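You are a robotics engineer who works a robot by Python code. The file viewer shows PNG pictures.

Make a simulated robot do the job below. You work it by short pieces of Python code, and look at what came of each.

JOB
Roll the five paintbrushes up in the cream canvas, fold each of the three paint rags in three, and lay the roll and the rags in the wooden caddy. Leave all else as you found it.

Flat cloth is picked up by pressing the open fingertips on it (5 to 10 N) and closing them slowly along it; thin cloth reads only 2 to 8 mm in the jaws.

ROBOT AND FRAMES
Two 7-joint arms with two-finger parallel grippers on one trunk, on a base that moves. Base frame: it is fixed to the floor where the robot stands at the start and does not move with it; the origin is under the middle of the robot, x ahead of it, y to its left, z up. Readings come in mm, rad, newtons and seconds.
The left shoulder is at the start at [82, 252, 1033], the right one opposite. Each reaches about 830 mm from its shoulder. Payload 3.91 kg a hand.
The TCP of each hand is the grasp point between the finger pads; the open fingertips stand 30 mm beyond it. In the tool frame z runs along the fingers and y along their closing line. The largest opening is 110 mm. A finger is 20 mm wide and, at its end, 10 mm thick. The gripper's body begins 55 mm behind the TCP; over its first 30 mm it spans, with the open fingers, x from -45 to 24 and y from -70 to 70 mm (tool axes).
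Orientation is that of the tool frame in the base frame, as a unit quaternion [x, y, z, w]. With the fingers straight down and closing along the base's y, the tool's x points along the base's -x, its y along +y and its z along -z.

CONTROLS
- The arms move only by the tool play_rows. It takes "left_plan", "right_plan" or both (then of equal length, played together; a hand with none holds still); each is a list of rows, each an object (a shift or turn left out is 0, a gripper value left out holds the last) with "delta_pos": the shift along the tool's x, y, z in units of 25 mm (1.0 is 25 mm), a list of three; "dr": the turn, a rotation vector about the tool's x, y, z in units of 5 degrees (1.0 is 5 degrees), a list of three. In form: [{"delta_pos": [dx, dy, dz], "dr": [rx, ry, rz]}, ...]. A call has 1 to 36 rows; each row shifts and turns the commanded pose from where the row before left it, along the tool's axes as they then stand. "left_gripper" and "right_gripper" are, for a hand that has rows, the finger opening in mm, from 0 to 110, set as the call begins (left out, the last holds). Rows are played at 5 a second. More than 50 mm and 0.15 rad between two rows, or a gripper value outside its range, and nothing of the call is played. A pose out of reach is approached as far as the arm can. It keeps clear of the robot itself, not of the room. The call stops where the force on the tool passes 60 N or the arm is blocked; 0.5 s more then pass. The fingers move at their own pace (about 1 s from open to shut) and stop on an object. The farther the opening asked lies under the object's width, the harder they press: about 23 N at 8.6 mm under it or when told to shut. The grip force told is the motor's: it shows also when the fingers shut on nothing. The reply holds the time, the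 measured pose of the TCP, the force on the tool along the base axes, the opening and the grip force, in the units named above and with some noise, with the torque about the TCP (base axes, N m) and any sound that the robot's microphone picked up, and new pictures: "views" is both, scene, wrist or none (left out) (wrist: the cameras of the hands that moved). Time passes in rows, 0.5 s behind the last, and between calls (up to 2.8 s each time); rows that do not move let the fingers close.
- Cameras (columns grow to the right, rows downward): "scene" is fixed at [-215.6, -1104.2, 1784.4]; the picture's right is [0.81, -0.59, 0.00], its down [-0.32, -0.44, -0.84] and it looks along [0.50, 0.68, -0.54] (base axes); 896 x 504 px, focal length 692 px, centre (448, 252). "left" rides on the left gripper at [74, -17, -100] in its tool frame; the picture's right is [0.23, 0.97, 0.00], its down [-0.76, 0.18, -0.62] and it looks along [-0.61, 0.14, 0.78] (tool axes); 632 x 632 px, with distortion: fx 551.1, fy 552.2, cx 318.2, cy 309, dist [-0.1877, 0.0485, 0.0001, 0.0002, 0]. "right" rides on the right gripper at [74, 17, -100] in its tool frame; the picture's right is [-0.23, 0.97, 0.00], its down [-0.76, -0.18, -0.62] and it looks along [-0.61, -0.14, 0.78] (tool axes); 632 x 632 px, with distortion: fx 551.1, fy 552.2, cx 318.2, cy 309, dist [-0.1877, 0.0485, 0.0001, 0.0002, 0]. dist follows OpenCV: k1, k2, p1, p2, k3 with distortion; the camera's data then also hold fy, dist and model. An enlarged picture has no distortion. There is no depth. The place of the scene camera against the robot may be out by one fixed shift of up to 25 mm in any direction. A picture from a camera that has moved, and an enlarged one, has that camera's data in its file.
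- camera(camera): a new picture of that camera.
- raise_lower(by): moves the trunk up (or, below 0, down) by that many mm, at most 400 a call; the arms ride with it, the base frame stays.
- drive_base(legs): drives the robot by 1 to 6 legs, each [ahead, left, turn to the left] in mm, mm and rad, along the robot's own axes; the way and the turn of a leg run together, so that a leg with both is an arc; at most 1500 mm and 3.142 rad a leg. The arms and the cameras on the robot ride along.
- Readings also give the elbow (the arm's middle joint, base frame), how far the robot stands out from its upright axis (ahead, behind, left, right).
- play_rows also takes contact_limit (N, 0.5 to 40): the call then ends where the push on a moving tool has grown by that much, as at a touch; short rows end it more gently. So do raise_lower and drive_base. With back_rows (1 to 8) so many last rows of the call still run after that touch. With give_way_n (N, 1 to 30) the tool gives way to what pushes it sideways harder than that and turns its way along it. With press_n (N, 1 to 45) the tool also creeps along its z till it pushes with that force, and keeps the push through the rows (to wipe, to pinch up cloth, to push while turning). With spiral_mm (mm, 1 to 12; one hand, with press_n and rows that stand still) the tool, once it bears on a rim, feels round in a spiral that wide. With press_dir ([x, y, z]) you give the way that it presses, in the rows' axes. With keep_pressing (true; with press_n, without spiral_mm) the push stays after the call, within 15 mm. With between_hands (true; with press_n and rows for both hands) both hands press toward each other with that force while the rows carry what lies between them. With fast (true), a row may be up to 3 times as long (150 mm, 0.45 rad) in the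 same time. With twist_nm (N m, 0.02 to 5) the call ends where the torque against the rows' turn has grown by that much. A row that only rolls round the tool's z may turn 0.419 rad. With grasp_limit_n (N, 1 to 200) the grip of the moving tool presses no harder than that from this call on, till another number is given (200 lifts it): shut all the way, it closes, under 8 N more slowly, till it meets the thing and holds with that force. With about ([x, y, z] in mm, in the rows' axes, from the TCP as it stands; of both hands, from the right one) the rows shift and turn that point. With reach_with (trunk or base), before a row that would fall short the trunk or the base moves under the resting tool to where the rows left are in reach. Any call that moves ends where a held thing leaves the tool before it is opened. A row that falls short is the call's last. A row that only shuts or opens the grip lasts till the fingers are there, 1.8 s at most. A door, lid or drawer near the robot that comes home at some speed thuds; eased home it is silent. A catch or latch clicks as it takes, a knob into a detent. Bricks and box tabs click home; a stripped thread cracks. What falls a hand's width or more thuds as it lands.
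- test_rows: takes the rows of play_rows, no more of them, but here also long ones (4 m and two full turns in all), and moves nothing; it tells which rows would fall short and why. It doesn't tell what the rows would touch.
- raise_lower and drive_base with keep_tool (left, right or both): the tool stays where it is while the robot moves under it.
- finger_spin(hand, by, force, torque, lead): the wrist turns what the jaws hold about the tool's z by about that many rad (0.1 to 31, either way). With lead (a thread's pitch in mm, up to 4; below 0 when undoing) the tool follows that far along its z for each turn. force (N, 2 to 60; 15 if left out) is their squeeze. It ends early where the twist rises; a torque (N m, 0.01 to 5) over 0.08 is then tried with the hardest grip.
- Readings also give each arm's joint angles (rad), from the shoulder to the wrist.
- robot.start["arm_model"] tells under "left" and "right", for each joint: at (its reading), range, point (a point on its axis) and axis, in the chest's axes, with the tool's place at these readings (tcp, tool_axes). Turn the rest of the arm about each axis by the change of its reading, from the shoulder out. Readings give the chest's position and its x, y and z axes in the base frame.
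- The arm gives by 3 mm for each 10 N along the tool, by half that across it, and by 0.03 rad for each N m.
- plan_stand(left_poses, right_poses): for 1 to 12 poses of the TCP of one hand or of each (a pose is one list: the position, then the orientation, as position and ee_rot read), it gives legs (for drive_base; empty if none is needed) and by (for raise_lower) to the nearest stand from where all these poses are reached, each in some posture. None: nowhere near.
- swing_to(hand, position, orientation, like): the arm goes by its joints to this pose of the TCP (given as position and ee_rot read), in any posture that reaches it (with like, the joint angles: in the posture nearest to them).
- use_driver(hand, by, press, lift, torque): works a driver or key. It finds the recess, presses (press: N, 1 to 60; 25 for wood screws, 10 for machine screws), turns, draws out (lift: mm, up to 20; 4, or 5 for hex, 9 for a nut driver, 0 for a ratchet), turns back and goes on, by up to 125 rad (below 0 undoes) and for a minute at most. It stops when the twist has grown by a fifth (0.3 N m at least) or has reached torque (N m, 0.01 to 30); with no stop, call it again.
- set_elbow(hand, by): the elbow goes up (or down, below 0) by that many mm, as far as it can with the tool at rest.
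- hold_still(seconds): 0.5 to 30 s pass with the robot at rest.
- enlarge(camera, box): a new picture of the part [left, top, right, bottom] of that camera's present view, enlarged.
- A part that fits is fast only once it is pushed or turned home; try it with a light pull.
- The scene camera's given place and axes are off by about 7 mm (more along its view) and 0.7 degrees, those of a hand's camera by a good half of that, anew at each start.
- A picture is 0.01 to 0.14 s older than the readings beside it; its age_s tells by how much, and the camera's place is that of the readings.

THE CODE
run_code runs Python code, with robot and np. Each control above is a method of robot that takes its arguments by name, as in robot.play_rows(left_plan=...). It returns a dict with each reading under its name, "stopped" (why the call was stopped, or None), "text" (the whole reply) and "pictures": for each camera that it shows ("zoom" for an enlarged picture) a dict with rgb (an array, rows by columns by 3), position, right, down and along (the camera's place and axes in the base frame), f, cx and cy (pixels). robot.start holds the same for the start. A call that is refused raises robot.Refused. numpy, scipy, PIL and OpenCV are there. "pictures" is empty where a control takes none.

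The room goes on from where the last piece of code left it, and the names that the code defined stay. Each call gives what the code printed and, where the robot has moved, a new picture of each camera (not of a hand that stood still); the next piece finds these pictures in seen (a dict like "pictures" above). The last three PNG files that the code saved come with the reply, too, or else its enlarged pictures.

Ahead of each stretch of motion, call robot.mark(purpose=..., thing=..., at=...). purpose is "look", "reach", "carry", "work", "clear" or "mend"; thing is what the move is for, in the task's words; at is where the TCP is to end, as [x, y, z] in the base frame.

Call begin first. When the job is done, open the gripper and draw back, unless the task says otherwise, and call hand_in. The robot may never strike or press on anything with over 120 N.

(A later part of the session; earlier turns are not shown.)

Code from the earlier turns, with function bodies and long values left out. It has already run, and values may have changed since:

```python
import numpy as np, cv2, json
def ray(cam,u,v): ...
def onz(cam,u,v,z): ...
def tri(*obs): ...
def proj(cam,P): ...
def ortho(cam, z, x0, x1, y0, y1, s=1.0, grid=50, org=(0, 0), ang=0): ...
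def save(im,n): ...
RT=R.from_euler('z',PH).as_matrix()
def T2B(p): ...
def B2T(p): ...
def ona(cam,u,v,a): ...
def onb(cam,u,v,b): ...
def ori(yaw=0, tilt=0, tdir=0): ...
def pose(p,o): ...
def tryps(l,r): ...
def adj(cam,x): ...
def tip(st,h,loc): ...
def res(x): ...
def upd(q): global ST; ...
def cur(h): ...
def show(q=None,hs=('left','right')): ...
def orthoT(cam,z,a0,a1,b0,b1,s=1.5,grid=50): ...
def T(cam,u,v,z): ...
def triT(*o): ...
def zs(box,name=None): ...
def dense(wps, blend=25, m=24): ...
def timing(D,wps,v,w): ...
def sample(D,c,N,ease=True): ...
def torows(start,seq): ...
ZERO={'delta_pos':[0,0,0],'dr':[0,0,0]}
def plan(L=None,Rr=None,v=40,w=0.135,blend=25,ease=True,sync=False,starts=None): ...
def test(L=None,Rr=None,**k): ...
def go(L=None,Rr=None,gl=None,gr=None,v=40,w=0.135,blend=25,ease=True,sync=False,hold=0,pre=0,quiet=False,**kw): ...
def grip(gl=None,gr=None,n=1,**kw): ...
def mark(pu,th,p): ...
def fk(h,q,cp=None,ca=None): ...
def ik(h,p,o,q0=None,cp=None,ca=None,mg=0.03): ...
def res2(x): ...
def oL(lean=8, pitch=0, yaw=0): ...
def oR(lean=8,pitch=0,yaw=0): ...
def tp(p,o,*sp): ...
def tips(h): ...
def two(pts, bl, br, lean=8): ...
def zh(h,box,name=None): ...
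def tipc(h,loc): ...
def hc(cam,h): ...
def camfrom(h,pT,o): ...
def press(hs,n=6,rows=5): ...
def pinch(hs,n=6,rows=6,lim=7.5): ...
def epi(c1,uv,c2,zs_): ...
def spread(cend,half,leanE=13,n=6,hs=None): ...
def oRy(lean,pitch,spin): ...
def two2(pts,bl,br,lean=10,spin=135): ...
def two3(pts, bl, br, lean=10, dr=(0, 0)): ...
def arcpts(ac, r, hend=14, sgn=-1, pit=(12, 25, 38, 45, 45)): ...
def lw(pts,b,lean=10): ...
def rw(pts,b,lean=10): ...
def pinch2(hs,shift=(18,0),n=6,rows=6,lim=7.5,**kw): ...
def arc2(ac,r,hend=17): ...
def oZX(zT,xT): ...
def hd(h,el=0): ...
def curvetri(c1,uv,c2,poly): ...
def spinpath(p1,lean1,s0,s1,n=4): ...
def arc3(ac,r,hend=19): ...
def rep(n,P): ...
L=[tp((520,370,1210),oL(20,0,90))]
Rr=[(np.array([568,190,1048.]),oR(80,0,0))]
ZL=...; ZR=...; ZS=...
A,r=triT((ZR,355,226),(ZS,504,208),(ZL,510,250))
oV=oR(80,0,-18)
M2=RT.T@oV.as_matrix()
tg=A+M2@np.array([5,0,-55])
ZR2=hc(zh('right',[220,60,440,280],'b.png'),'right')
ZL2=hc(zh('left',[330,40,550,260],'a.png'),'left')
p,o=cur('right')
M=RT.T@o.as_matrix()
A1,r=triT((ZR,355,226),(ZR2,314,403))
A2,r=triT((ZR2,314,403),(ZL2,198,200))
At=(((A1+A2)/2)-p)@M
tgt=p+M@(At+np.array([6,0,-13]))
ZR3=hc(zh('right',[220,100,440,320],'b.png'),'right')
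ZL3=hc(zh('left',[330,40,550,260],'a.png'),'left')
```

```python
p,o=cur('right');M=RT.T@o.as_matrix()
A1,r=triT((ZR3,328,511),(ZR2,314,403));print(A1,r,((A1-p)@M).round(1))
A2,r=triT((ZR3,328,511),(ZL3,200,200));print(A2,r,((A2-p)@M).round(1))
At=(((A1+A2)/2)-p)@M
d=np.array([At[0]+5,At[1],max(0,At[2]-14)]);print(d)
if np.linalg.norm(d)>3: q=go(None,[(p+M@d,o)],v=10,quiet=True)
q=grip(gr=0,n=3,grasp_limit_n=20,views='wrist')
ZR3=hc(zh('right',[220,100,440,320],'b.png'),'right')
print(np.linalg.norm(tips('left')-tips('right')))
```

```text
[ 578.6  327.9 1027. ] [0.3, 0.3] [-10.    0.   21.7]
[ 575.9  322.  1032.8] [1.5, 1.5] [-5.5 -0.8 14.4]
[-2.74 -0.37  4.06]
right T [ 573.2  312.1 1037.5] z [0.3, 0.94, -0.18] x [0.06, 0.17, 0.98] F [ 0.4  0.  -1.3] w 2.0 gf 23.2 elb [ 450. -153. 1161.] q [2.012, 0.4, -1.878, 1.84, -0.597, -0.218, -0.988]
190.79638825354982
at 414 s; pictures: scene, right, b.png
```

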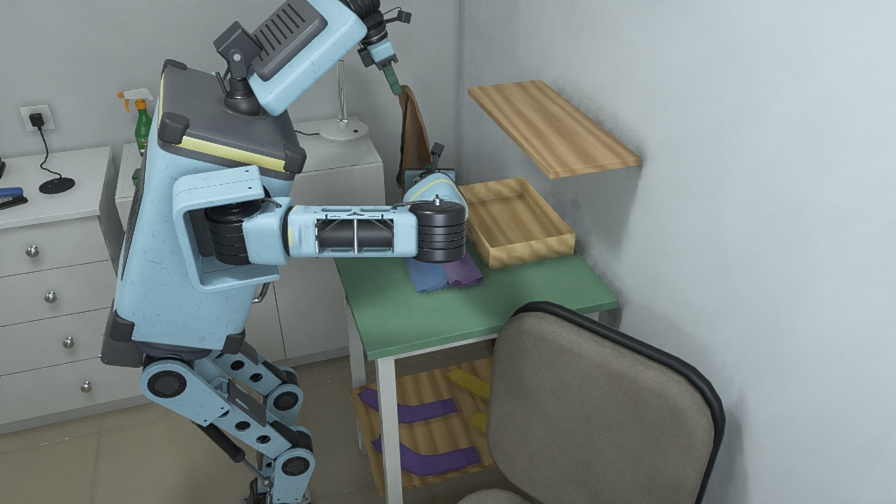

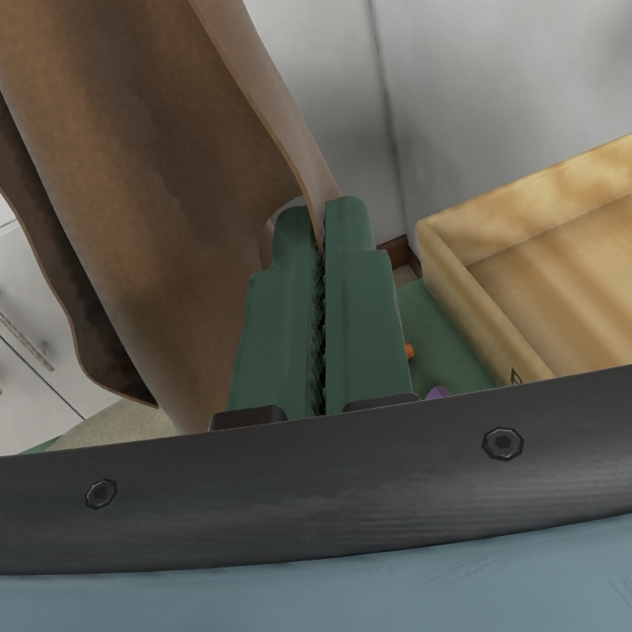

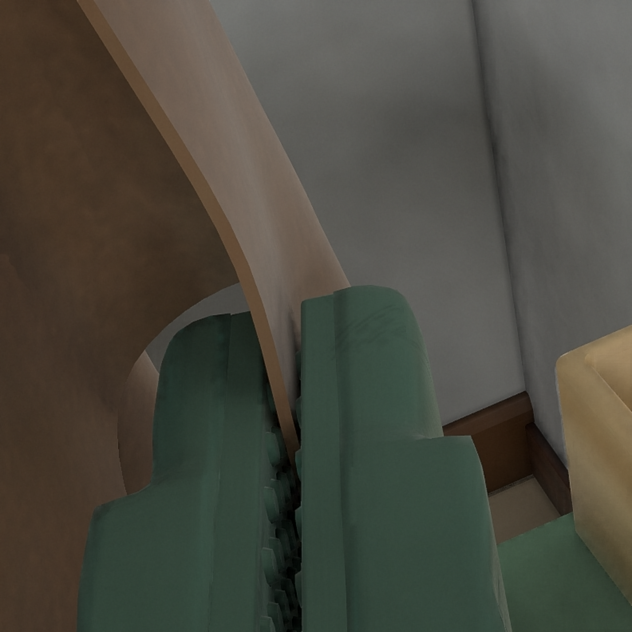

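```python
L,Rr=spread([425,262,1140],101,leanE=13)
r=robot.test_rows(**plan(L,Rr,v=30,w=0.12,sync=True))['text'];print(r)
if 'every row' in r:
    mark('work','brown rag: spread by its top edge',L[-1][0])
    q=go(L,Rr,sync=True,v=30,w=0.12,hold=4,views='wrist')
    CL=hc(q['pictures']['left'],'left');CR=hc(q['pictures']['right'],'right')
    ZS=zs([330,130,490,300],'c.png')
    print(tips('left'),tips('right'))
```

```text
every row is in reach
left T [ 424.3  369.4 1166.9] z [-0.0, -0.22, -0.98] x [0.0, -0.98, 0.22] F [-0.2 -0.1 -0.2] w 2.7 gf 23.6 elb [ 359.  688. 1230.] q [2.225, 0.859, -1.178, 2.173, -1.063, 1.712, -0.127]
right T [ 424.2  155.7 1170.8] z [0.01, 0.23, -0.97] x [0.01, 0.97, 0.23] F [ 0.  -0.1 -0.4] w 2.0 gf 23.0 elb [ 318. -172. 1413.] q [2.958, 0.456, -2.0, 2.044, -0.693, 1.094, -0.305]
[ 424.19  362.77 1137.64] [ 424.34  162.47 1141.58]
at 419 s; pictures: scene, right, left, c.png
```

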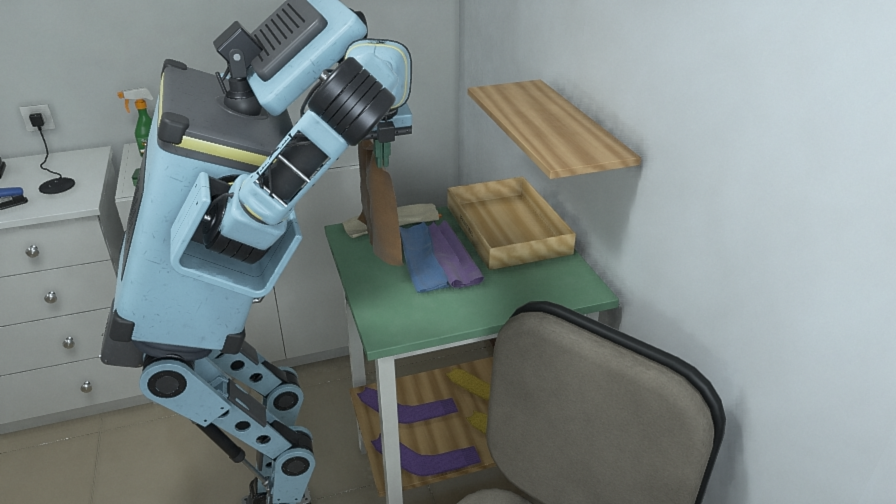

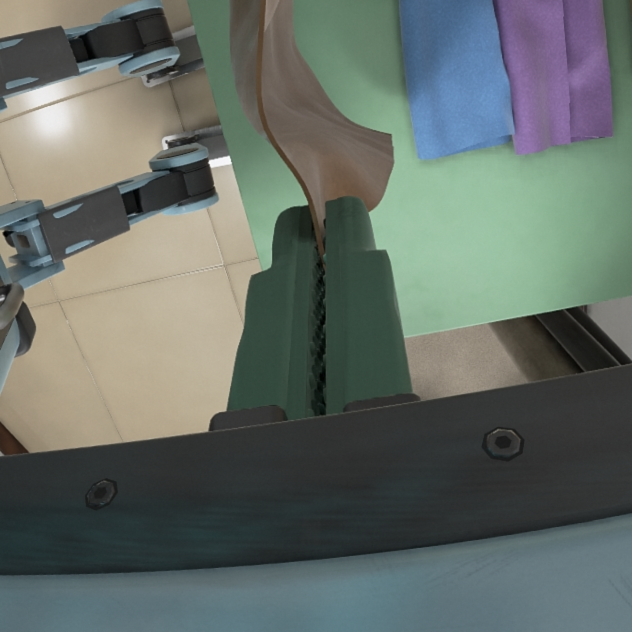

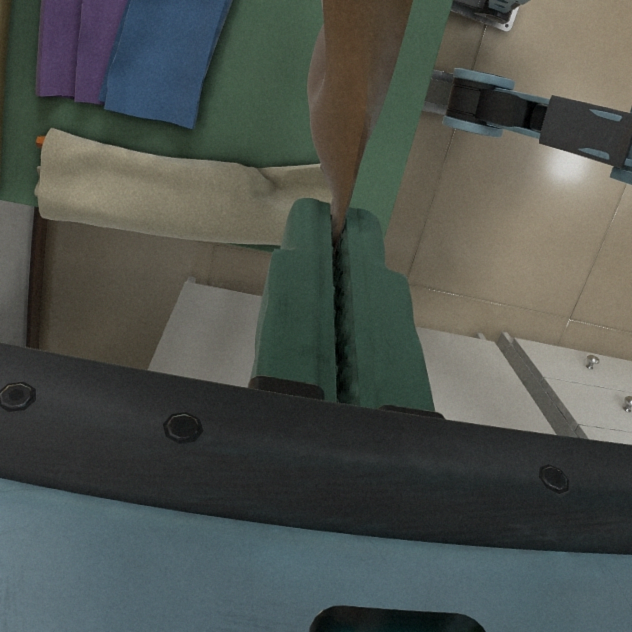

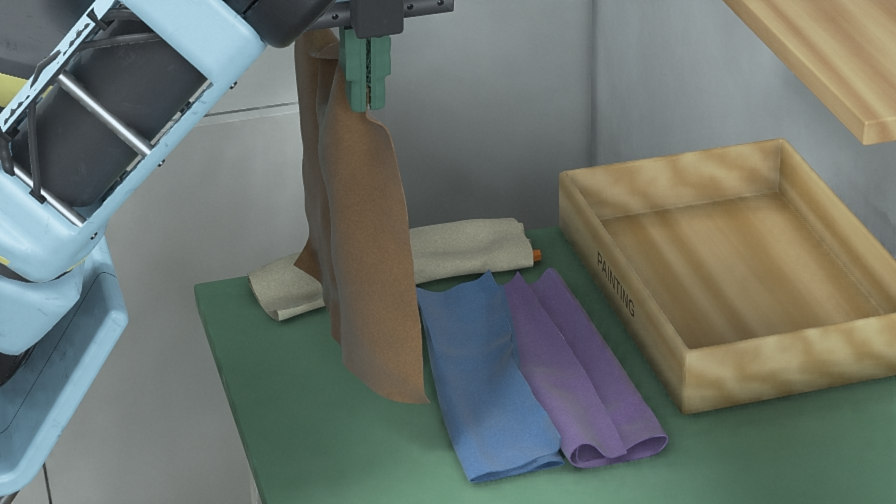

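```python
P,r=triT((CR,392,134),(ZS,429,403));print(P,r,np.linalg.norm(P-tips('right')))
for b in (360,380,400): P=onb(ZS,293,265,b);print(P.round(),np.linalg.norm(P-tips('left')).round(),proj(CL,T2B(P))[0].round())
Z=zs([350,120,410,180],'a.png')
ZL=hc(zh('left',[240,0,480,240],'b.png'),'left')
for th in ('left','right'): print(th,robot.start['arm_model'][th]['range'])
```

```text
[459.  147.7 895.7] [1.6, 1.6] 248.7538433684344
[403. 360. 908.] 231.0 [340. 129.]
[406. 380. 896.] 243.0 [327. 154.]
[410. 400. 884.] 257.0 [315. 178.]
left [[-1.15192, 2.96706], [-0.40143, 2.56563], [-2.56563, 2.56563], [0.03491, 2.51327], [-2.86234, 2.86234], [-2.00713, 2.00713], [-3.00197, 3.00197]]
right [[-1.15192, 2.96706], [-0.40143, 2.56563], [-2.56563, 2.56563], [0.03491, 2.51327], [-2.86234, 2.86234], [-2.00713, 2.00713], [-3.00197, 3.00197]]
at 420 s; pictures: a.png, b.png
```

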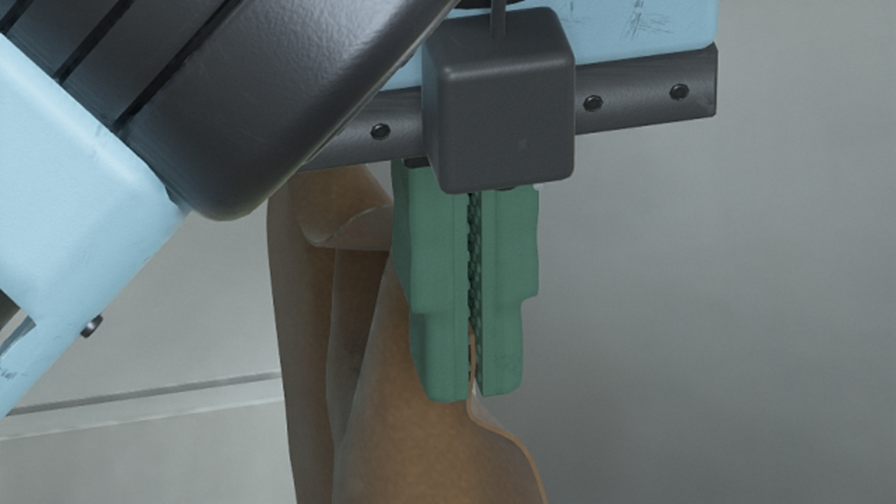

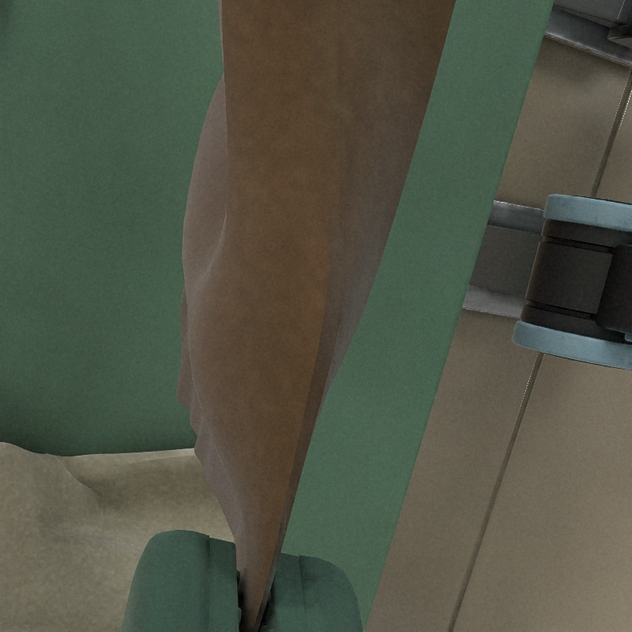

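```python
print([T(ZS,u,v,833).tolist() for u,v in [(195,286),(230,395),(265,503)]])
a0=350;bl,br=312,94
ptsR=[(a0-14,258,-12),(a0+55,195,-3),(a0+140,135,8),(a0+193,106,12),(a0+206,92,12)]
ptsL=[(p[0]-d,p[1]-e,p[2]) for p,d,e in zip(ptsR,(0,3,7,8,6),(13,12,10,9,9))]
L=lw(ptsL,bl);Rr=rw(ptsR,br)
print(robot.test_rows(**plan(L,Rr,v=22,sync=True))['text'])
L2=lw([(a0+194,68,12)]+arcpts(a0+187,63,hend=19,pit=(12,25,33,37,37))[1:],bl)
R2=rw([(a0+194,80,12)]+arcpts(a0+187,75,hend=19,pit=(12,25,33,37,37))[1:],br)
L3=lw([(a0+100,29,33),(a0+55,46,12)],bl)+lw([(a0+16,35,0),(a0+16,0,0)],bl-4,8);R3=rw([(a0+92,29,33),(a0+55,46,12)],br)+rw([(a0+16,35,0),(a0+16,0,0)],br+4,8)
print(robot.test_rows(**plan(L+L2+L3,Rr+R2+R3,v=60,w=0.3,blend=3,sync=True))['text'])
```

```text
[[335.2, 477.1, 833.0], [333.0, 297.3, 833.0], [331.4, 145.4, 833.0]]
every row is in reach
right hand would fall short: row 10, 11 (row 10: joint 4 at its end (1 is at the shoulder); short by 17.0 mm and 0.035 rad; another posture of the arm reaches the last pose; with reach_with the robot looks for a place from which the rows are in reach)
at 420 s; pictures: scene
```

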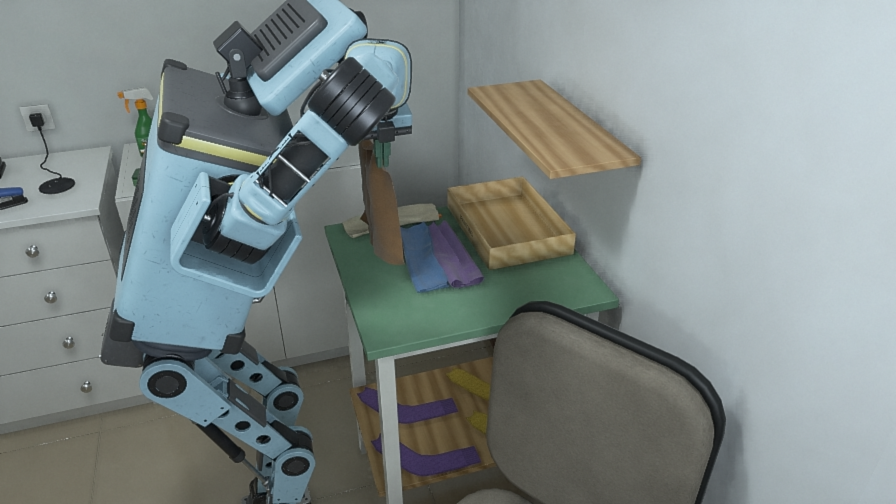

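```python
bl,br=322,104
L=lw(ptsL,bl);Rr=rw(ptsR,br)
L2=lw([(a0+194,68,12)]+arcpts(a0+187,63,hend=17,pit=(12,22,30,34,34))[1:],bl)
R2=rw([(a0+194,80,12)]+arcpts(a0+187,75,hend=17,pit=(12,22,28,30,30))[1:],br,8)
L3=lw([(a0+105,29,26),(a0+55,46,8)],bl)+lw([(a0+16,35,0),(a0+16,0,0)],bl-4,8);R3=rw([(a0+95,29,22),(a0+55,46,8)],br,8)+rw([(a0+16,35,0),(a0+16,0,0)],br+4,8)
r1=robot.test_rows(**plan(L+L2+L3,Rr+R2+R3,v=30,w=0.2,blend=3,sync=True))['text'];print(r1)
r=robot.test_rows(**plan(L,Rr,v=22,sync=True))['text'];print(r)
if 'every row' in r and 'every row' in r1:
    mark('work','brown rag: lay flat',L[-1][0])
    q=go(L[:1],Rr[:1],sync=True,v=22,hold=2,quiet=True)
    q=go(L[1:],Rr[1:],sync=True,v=22,hold=1,views='wrist')
    CL=hc(q['pictures']['left'],'left');CR=hc(q['pictures']['right'],'right')
    ZS=zs([330,200,510,320],'c.png')
```

```text
every row is in reach
every row is in reach
left T [544.4 327.1 942.2] z [0.2, -0.18, -0.96] x [-0.04, -0.98, 0.18] F [-0.4 -0.1 -0.1] w 2.4 gf 22.7 elb [ 399.  650. 1129.] q [1.864, 0.717, -1.536, 2.032, -1.831, 1.342, -0.262]
right T [549.5  98.4 956.4] z [0.21, 0.18, -0.96] x [-0.04, 0.98, 0.17] F [-0.4  0.2 -0.1] w 2.0 gf 22.4 elb [ 415. -209. 1243.] q [2.316, 0.579, -2.03, 2.002, -1.623, 0.995, -0.168]
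at 426 s; pictures: scene, right, left, c.png
```

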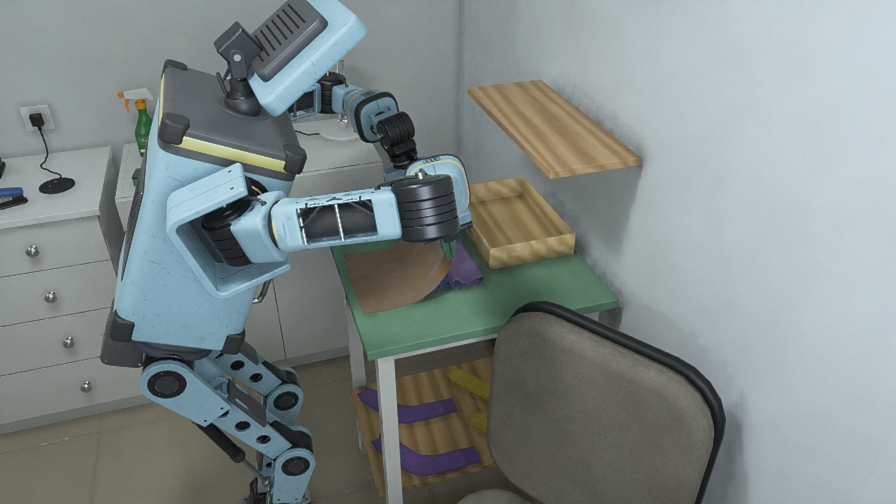

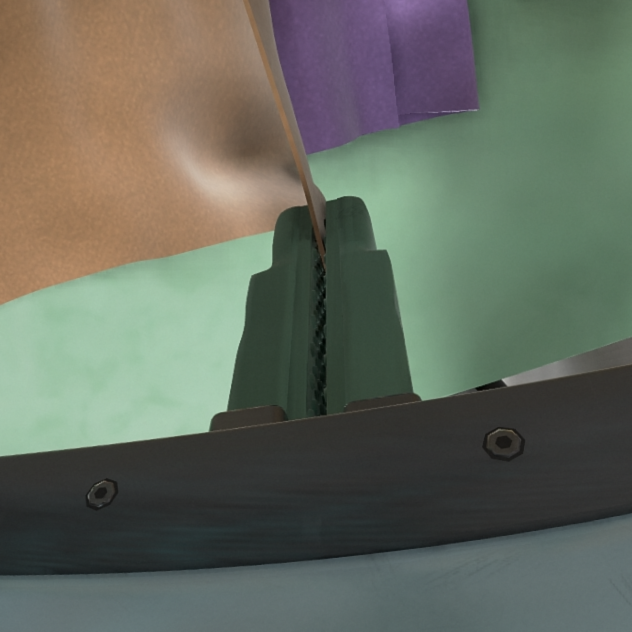

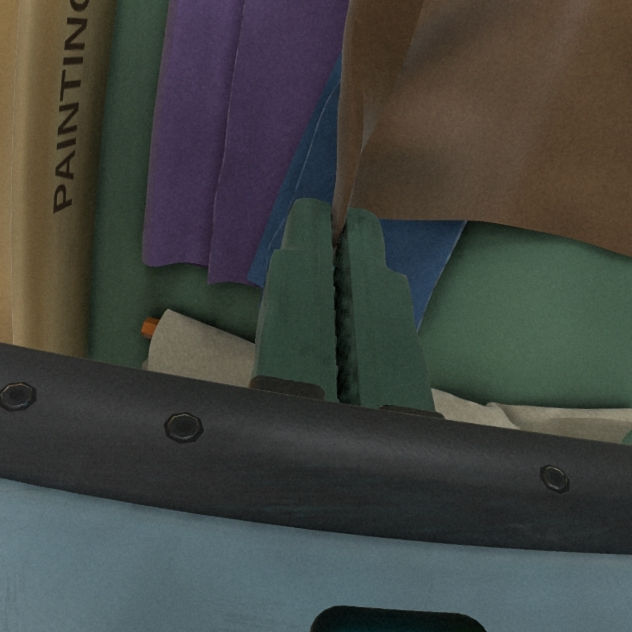

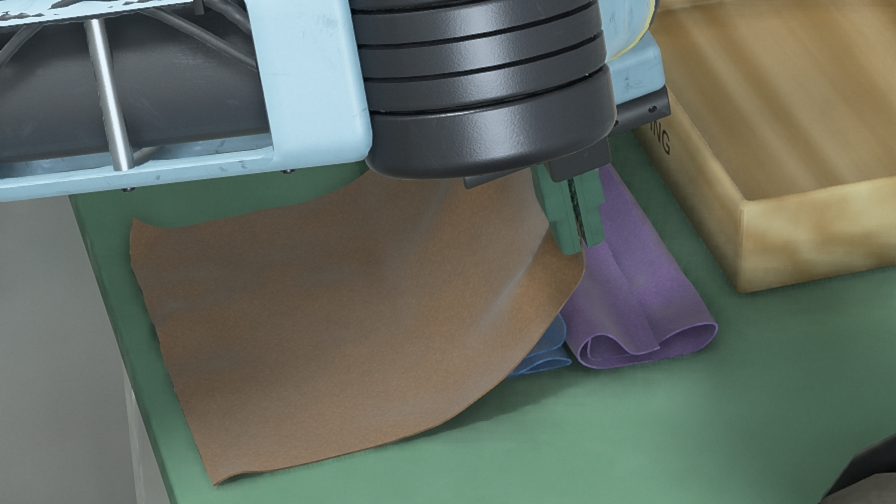

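```python
print([T(ZS,u,v,835).tolist() for u,v in [(216,486),(180,400),(152,320),(132,262),(175,228),(300,204),(330,456),(430,430)]])
hem=np.array([onb(ZS,u,v,b) for u,v,b in [(216,486,80),(330,456,83),(430,430,86),(500,384,89),(550,325,92),(582,275,95),(585,247,97)]]);print(hem.round(),np.linalg.norm(np.diff(hem,axis=0),axis=1).sum())
print([T(CL,u,v,831).tolist() for u,v in [(631,256),(560,237),(500,223)]],[T(CR,u,v,836).tolist() for u,v in [(0,305),(100,273),(200,248)]])
print(tips('left'),tips('right'))
```

```text
[[353.4, 75.4, 835.0], [351.1, 153.6, 835.0], [351.6, 231.5, 835.0], [352.2, 292.0, 835.0], [382.8, 319.6, 835.0], [458.2, 323.1, 835.0], [415.1, 82.2, 835.0], [470.7, 88.0, 835.0]]
[[354.  80. 831.]
 [415.  83. 834.]
 [470.  86. 837.]
 [510.  89. 856.]
 [538.  92. 885.]
 [556.  95. 911.]
 [558.  97. 927.]] 249.3025905858077
[[430.7, 322.7, 831.0], [463.0, 324.2, 831.0], [488.9, 325.9, 831.0]] [[412.9, 81.6, 836.0], [462.9, 82.0, 836.0], [508.9, 80.1, 836.0]]
[550.44 321.71 913.3 ] [555.7  103.7  927.53]
at 426 s; pictures: none, as the robot has not moved
```

```python
a0=351;bl,br=320,100
L2=lw([(a0+194,68,12)]+arcpts(a0+186,60,hend=21,pit=(12,22,30,34,34))[1:],bl)
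R2=rw([(a0+194,78,12)]+arcpts(a0+187,71,hend=17,pit=(12,22,28,30,30))[1:],br,8)
r=robot.test_rows(**plan(L2,R2,v=14,w=0.12,blend=8,sync=True))['text'];print(r)
if 'every row' in r:
    mark('work','brown rag: fold first third',L2[-1][0])
    q=go(L2,R2,sync=True,v=14,w=0.12,blend=8,hold=1,views='wrist')
    CL=hc(q['pictures']['left'],'left');CR=hc(q['pictures']['right'],'right')
    ZS=zs([330,200,510,320],'c.png');print(tips('left'),tips('right'))
```

```text
every row is in reach
left T [464.5 324.9 876.3] z [0.55, -0.17, -0.82] x [-0.09, -0.99, 0.14] F [-0.1  0.2 -0.3] w 2.7 gf 23.1 elb [ 374.  663. 1070.] q [1.646, 0.764, -1.754, 2.426, -2.672, 1.41, 0.157]
right T [454.1  96.1 879. ] z [0.49, 0.14, -0.86] x [-0.06, 0.99, 0.12] F [ 0.1  0.1 -0.1] w 2.0 gf 23.2 elb [ 433. -192. 1186.] q [2.126, 0.515, -2.196, 2.41, -2.499, 1.237, 0.567]
[481.08 319.85 851.82] [468.89 100.24 853.24]
at 428 s; pictures: scene, right, left, c.png
```

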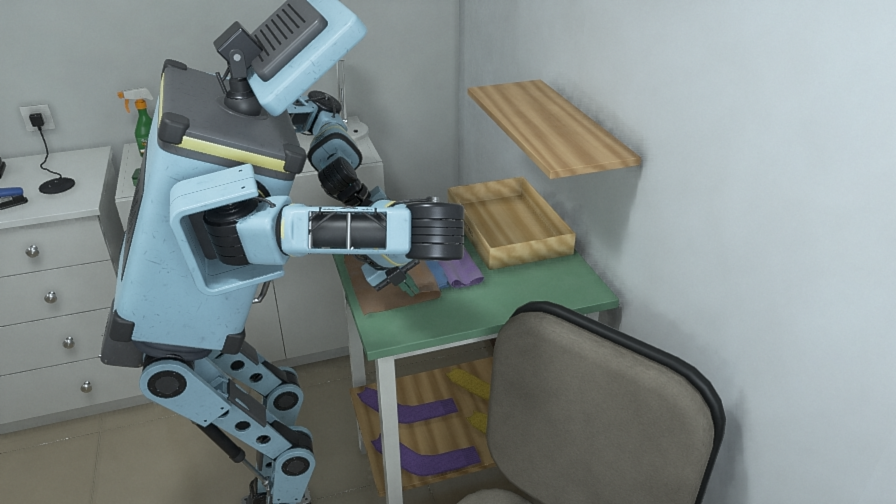

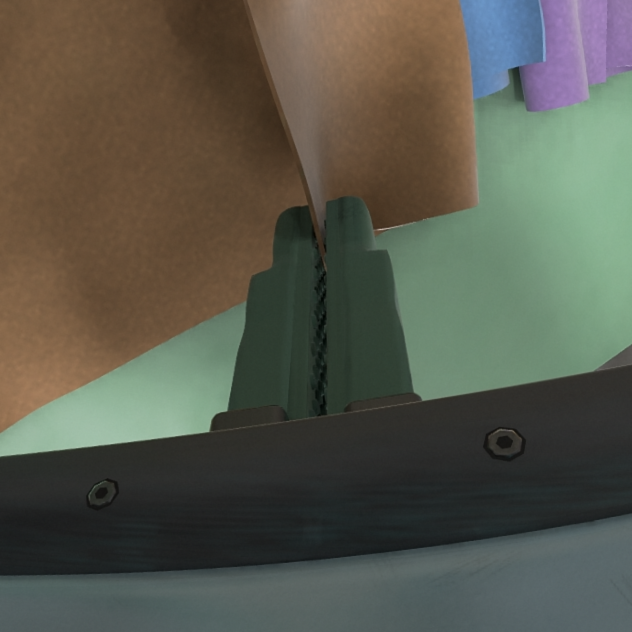

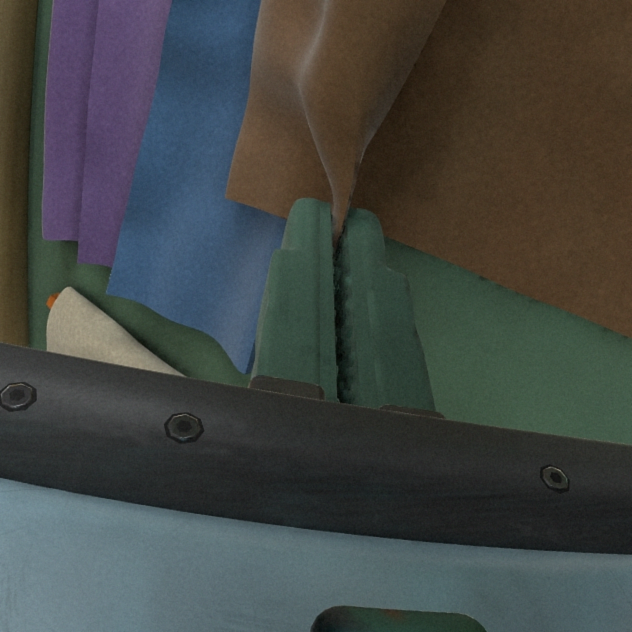

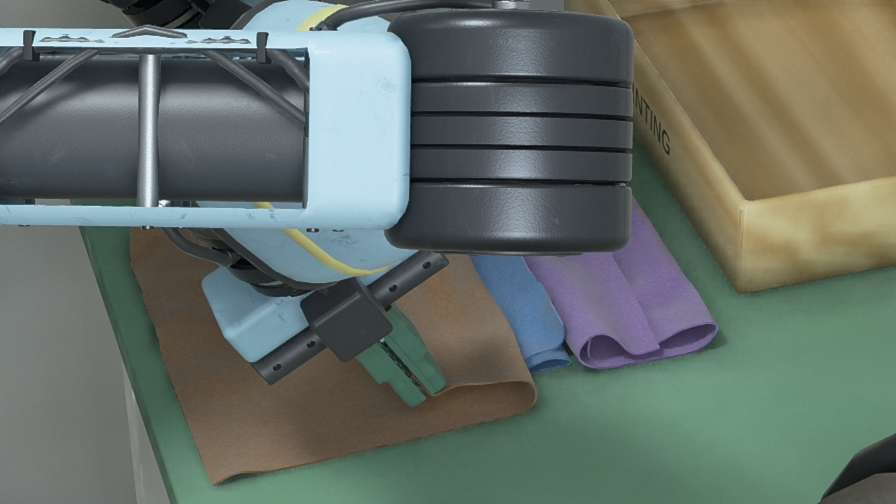

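```python
tl,tr=tips('left'),tips('right')
mark('clear','brown rag',[420,bl,880])
L=lw([(tl[0],21,34),(tl[0]-26,26,26)],bl);Rr=rw([(tr[0],18,30),(tr[0]-22,28,22)],br,8)
q=go(L,Rr,gl=18,gr=16,sync=True,v=14,pre=1,quiet=True)
L=lw([(a0+60,46,8)],bl-4)+lw([(a0+16,38,0)],307,8);Rr=rw([(a0+55,46,8)],br-3,8)+rw([(a0+16,38,0)],95,8)
r=robot.test_rows(**plan(L,Rr,v=25,sync=True))['text'];print(r)
if 'every row' in r:
    mark('reach','brown rag free edge',L[-1][0])
    q=go(L,Rr,gl=44,gr=44,sync=True,v=25,hold=1,views='wrist')
    CL=hc(q['pictures']['left'],'left');CR=hc(q['pictures']['right'],'right')
    ZS=zs([330,210,500,325],'c.png')
```

```text
every row is in reach
left T [366.1 311.6 897.9] z [0.01, -0.14, -0.99] x [-0.0, -0.99, 0.14] F [-0.  -0.3  0. ] w 43.5 gf 0.0 elb [ 394.  645. 1092.] q [1.731, 0.7, -1.632, 2.454, -1.904, 1.445, 0.188]
right T [366.8  90.7 903.2] z [-0.01, 0.13, -0.99] x [-0.0, 0.99, 0.13] F [-0.1  0.1  0.1] w 43.9 gf 0.0 elb [ 419. -212. 1217.] q [2.225, 0.583, -2.103, 2.456, -1.798, 1.037, 0.305]
at 431 s; pictures: scene, right, left, c.png
```

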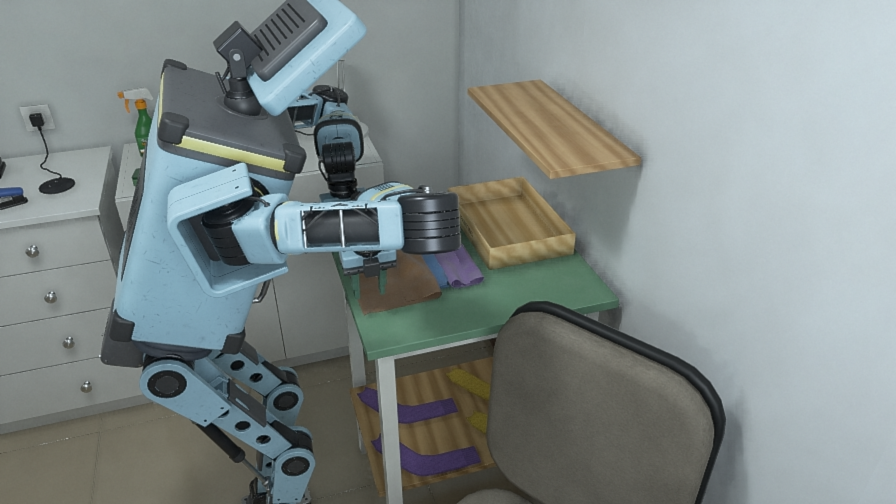

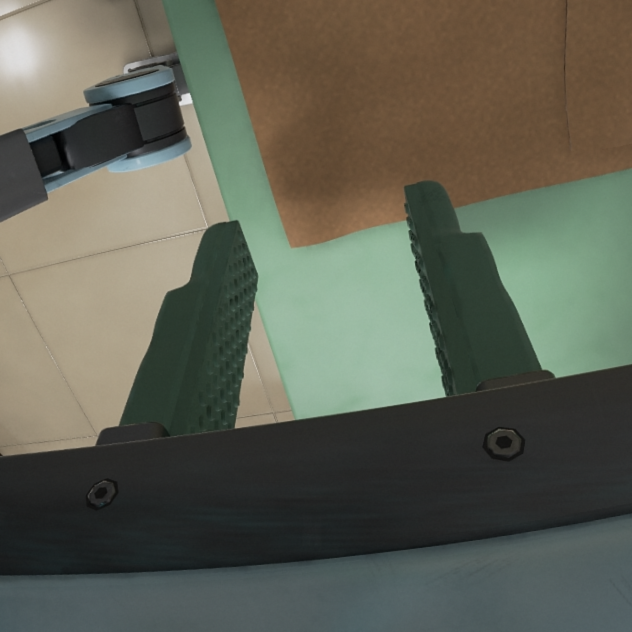

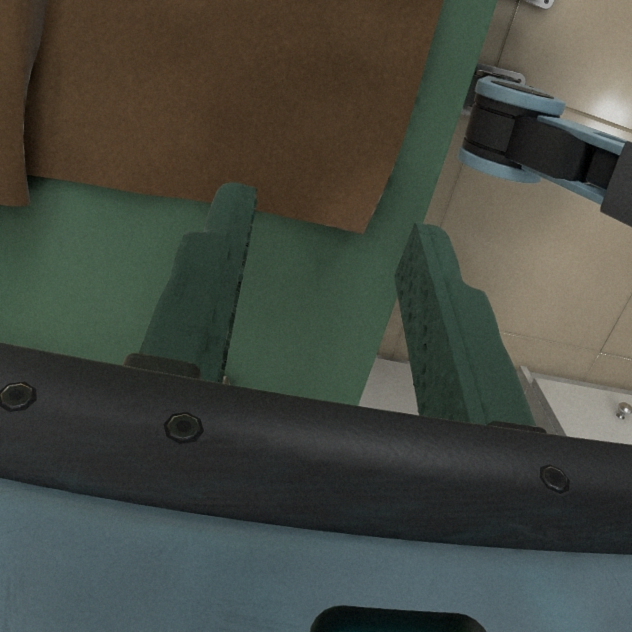

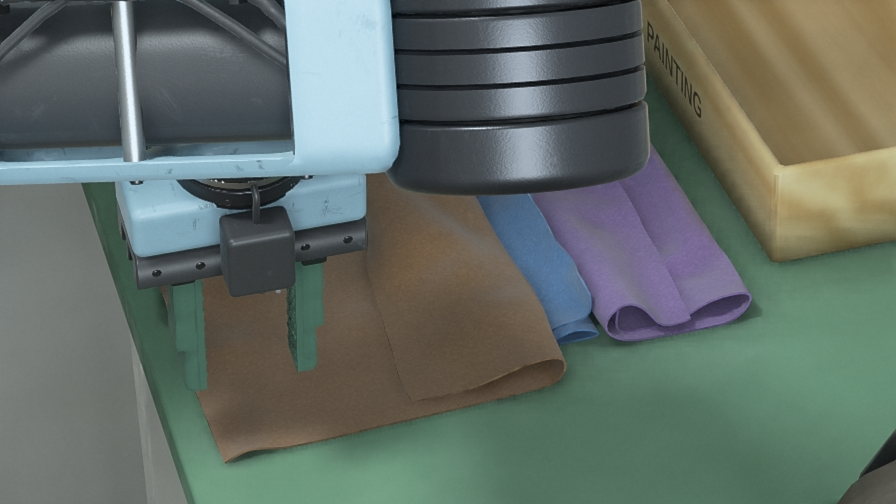

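```python
e2L=[T(CL,u,v,z) for u,v,z in [(365,233,836),(400,145,832),(443,0,831)]];e1L=[T(CL,u,v,836) for u,v in [(30,207),(25,110),(45,10)]]
e2R=[T(CR,u,v,836) for u,v in [(291,247),(250,125),(215,0)]];e1R=[T(CR,u,v,838) for u,v in [(570,160),(565,90),(568,0)]]
print(np.array(e2L),np.array(e1L),np.array(e2R),np.array(e1R),T(CL,40,178,831),sep='\n')
print([T(ZS,u,v,837).tolist() for u,v in [(412,400),(385,330),(368,270),(368,200),(566,368),(480,200)]])
ZL=hc(zh('left',[0,0,220,220],'a.png'),'left')
```

```text
[[350.1 317.3 836. ]
 [346.2 286.9 832. ]
 [345.5 241.4 831. ]]
[[463.1 330.8 836. ]
 [464.9 298.1 836. ]
 [459.6 267.2 836. ]]
[[348.8  76.8 836. ]
 [346.6 120.9 836. ]
 [346.6 159.8 836. ]]
[[446.   89.7 838. ]
 [445.4 112.6 838. ]
 [448.3 139.  838. ]]
[461.7 321.8 831. ]
[[452.3, 95.3, 837.0], [454.9, 157.9, 837.0], [460.4, 214.0, 837.0], [477.7, 280.3, 837.0], [534.5, 97.8, 837.0], [536.9, 261.7, 837.0]]
at 431 s; pictures: a.png
```

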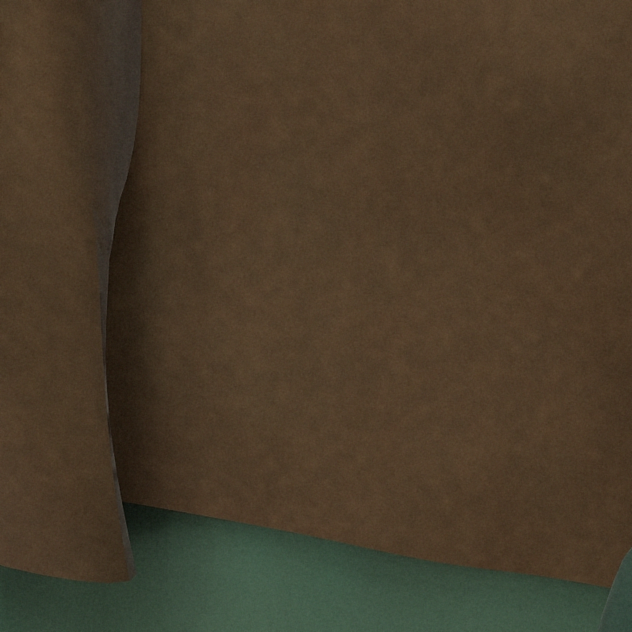

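```python
aL,aR=347.5,347.5
L=lw([(aL+16,4,0)],303,8);Rr=rw([(aR+16,4,0)],93,8)
q=go(L,Rr,sync=True,v=16,quiet=True)
press(['left','right'],6,3)
q=pinch2(['left','right'],shift=(16,0),rows=7,views='wrist')
CL=hc(q['pictures']['left'],'left');CR=hc(q['pictures']['right'],'right')
ZS=zs([345,255,455,325],'c.png')
```

```text
left T [363.8 306.2 861.3] z [0.0, -0.14, -0.99] x [-0.0, -0.99, 0.14] F [-0.9  0.4  8.2] w 43.5 gf 0.0 elb [ 391.  639. 1069.] q [1.651, 0.677, -1.693, 2.405, -2.023, 1.412, 0.18]
right T [363.3  89.5 864.8] z [0.0, 0.14, -0.99] x [-0.0, 0.99, 0.14] F [-0.  -0.3  5.3] w 43.9 gf 0.1 elb [ 425. -208. 1189.] q [2.131, 0.565, -2.169, 2.426, -1.96, 1.009, 0.354]
[array([364. , 302.1, 831.6]), array([363.3,  93.7, 835.1])]
left T [379.9 306.1 861.5] z [-0.01, -0.14, -0.99] x [-0.0, -0.99, 0.14] F [-0.4 -1.2  8.2] w 0.0 gf 2.1 elb [ 392.  640. 1072.] q [1.662, 0.679, -1.674, 2.356, -1.983, 1.4, 0.124]
right T [379.7  89.8 864.9] z [0.01, 0.14, -0.99] x [0.0, 0.99, 0.14] F [ 1.4 -0.1  5.7] w 9.5 gf 6.2 elb [ 424. -209. 1191.] q [2.138, 0.574, -2.162, 2.381, -1.92, 0.997, 0.293]
[array([379.8, 302. , 831.8]), array([379.9,  94.1, 835.2])]
at 436 s; pictures: scene, right, left, c.png
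```

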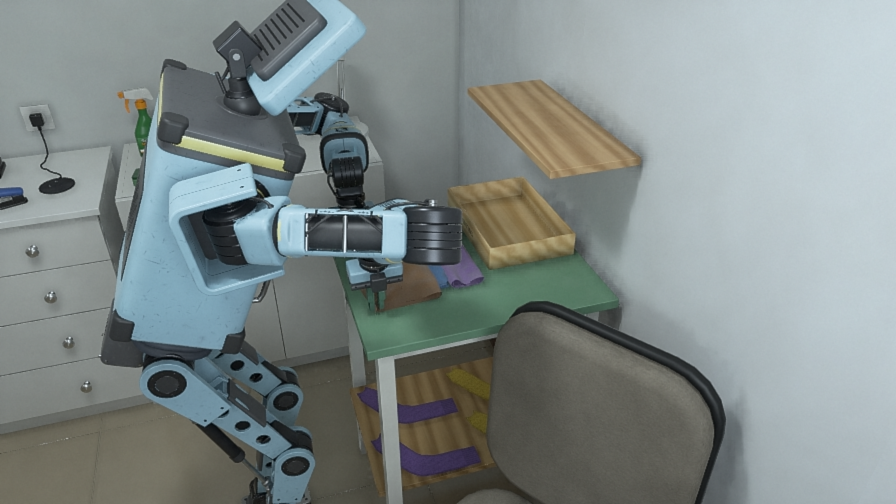

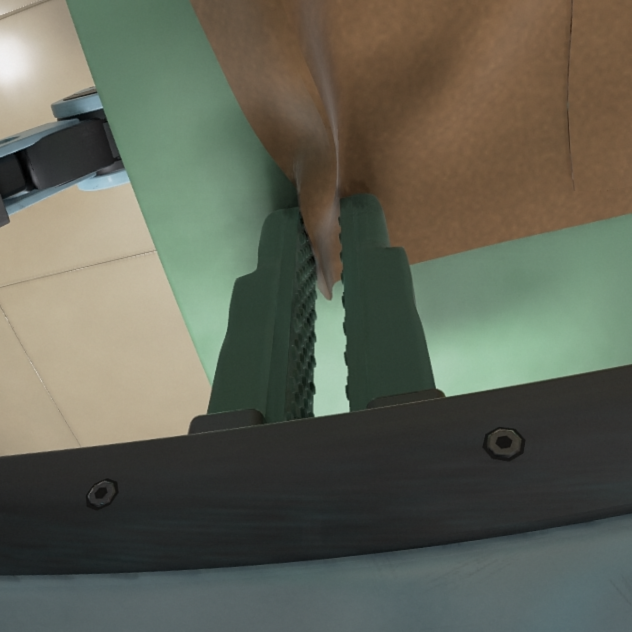

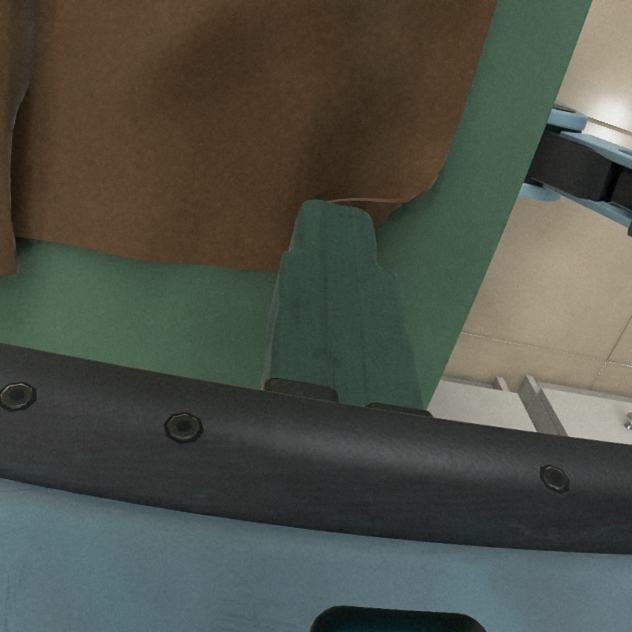

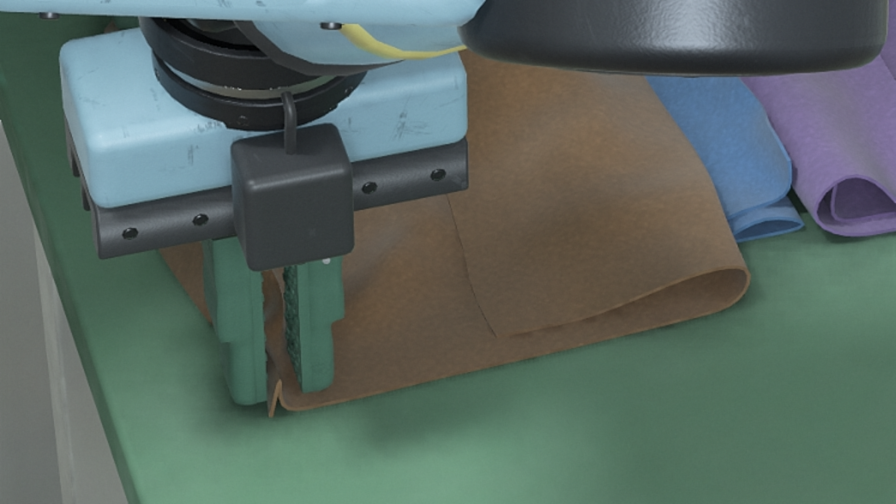

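```python
tl=tips('left')
mark('mend','brown rag free edge',[363,298,860])
L=[tp(tl+[0,0,14],oL(8))]+lw([(aL+16,26,0)],298,8)
rows=plan(L,None,v=14,blend=5)['left_plan']
q=upd(robot.play_rows(left_plan=rows[:2],right_plan=[ZERO]*2,right_gripper=0,grasp_limit_n=20))
q=upd(robot.play_rows(left_plan=rows[2:]+[ZERO]*2,left_gripper=44,views='wrist'));show(q)
CL=hc(q['pictures']['left'],'left')
ZL=hc(zh('left',[220,60,480,320],'a.png'),'left')
```

```text
left T [363.4 302.1 883.2] z [0.01, -0.14, -0.99] x [0.01, -0.99, 0.14] F [-0.2 -0.2 -0.2] w 43.9 gf 0.0 elb [ 397.  635. 1077.] q [1.682, 0.663, -1.642, 2.431, -1.96, 1.45, 0.211]
right T [379.   89.8 865. ] z [0.01, 0.14, -0.99] x [0.0, 0.99, 0.14] F [-0.2 -0.8  5.4] w 2.7 gf 23.1 elb [ 424. -209. 1191.] q [2.138, 0.572, -2.161, 2.384, -1.923, 1.0, 0.298]
at 438 s; pictures: scene, right, left, a.png
```

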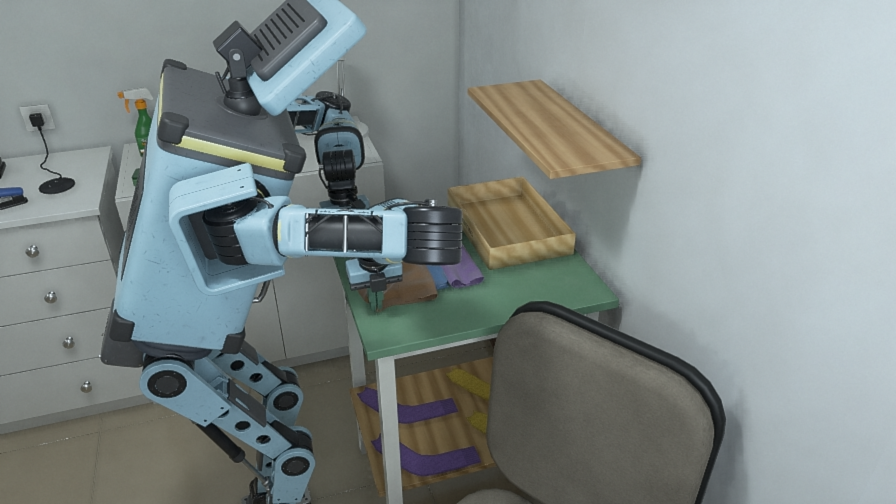

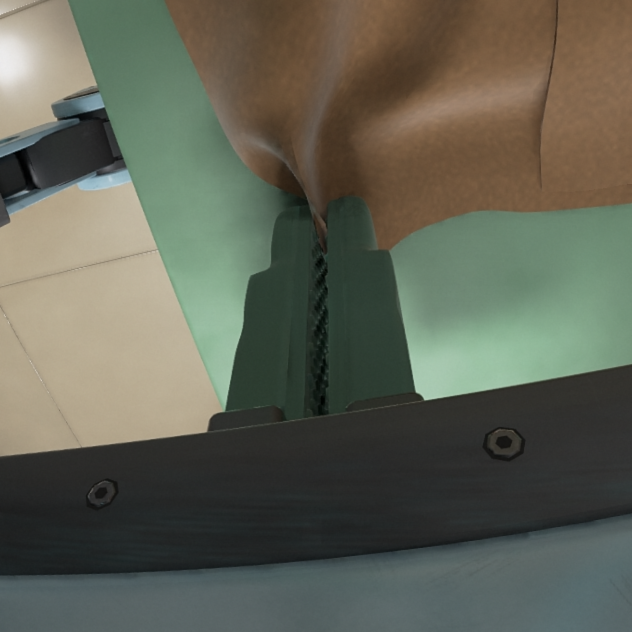

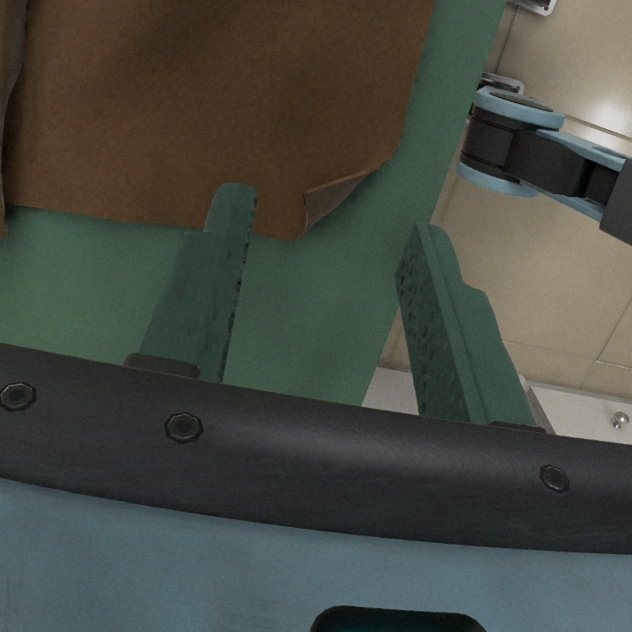

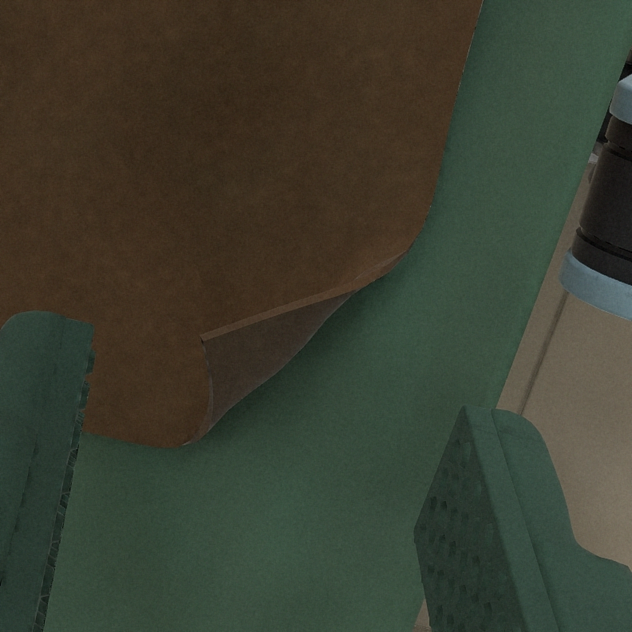

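```python
E1=T(ZL,190,443,832);E2=T(ZL,415,248,832);print(E1,E2,np.linalg.norm(E1-E2))
for z in (838,843,848,853,858):
    P=T(ZL,203,340,z);print(P,np.linalg.norm(P-E1).round(1),np.linalg.norm(P-E2).round(1),np.hypot(np.linalg.norm(P-E1),np.linalg.norm(P-E2)).round(1))
print([T(CL,u,v,831).tolist() for u,v in [(100,217),(20,206),(434,0),(405,120)]],[T(CL,u,v,836).tolist() for u,v in [(5,230),(5,110),(25,10)]])
CR=hc(q['pictures']['right'],'right')
print([T(CR,u,v,837).tolist() for u,v in [(542,190),(545,100),(556,0),(480,210),(631,203),(165,0)]])
ZS=zs([335,215,495,325],'c.png')
```

```text
[369.8 310.  832. ] [347.8 277.9 832. ] 38.91542110783335
[371.6 293.6 838. ] 17.6 29.1 34.0
[371.9 292.  843. ] 21.2 30.0 36.7
[372.3 290.3 848. ] 25.5 31.8 40.7
[372.6 288.7 853. ] 30.0 34.2 45.6
[372.9 287.  858. ] 34.9 37.3 51.0
[[432.5, 316.5, 831.0], [459.3, 317.9, 831.0], [349.2, 233.4, 831.0], [347.5, 267.1, 831.0]] [[462.2, 324.7, 836.0], [461.6, 286.4, 836.0], [456.5, 258.0, 836.0]]
Traceback (most recent call last):
  File "code201", line 6, in <module>
    CR=hc(q['pictures']['right'],'right')
          ~~~~~~~~~~~~~^^^^^^^^^
KeyError: 'right'
at 438 s; pictures: none, as the robot has not moved
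```

```python
CR=hc(robot.camera(camera='right')['pictures']['right'],'right')
print([T(CR,u,v,837).tolist() for u,v in [(542,190),(545,100),(556,0),(480,210),(631,203),(165,0)]])
L=[tp((365,294,832.5),oL(10,0,12))]
r=robot.test_rows(**plan(L,None,v=12))['text'];print(r)
mark('reach','brown rag corner',L[-1][0])
q=go(L,gl=36,v=12,hold=1,quiet=True)
q=grip(gl=0,n=4,grasp_limit_n=20,views='wrist')
ZL=hc(zh('left',[220,60,480,320],'a.png'),'left')
ZS=zs([335,215,495,325],'c.png')
```

```text
[[437.3, 95.1, 837.0], [439.6, 118.4, 837.0], [444.3, 141.3, 837.0], [420.3, 92.8, 837.0], [462.3, 86.8, 837.0], [355.9, 160.6, 837.0]]
every row is in reach
left T [363.8 299.3 862.6] z [0.04, -0.17, -0.98] x [0.2, -0.96, 0.18] F [-0.1 -0.4  0.2] w 1.7 gf 22.9 elb [ 386.  639. 1056.] q [1.6, 0.679, -1.649, 2.424, -2.079, 1.424, 0.393]
at 441 s; pictures: scene, left, a.png, c.png
```

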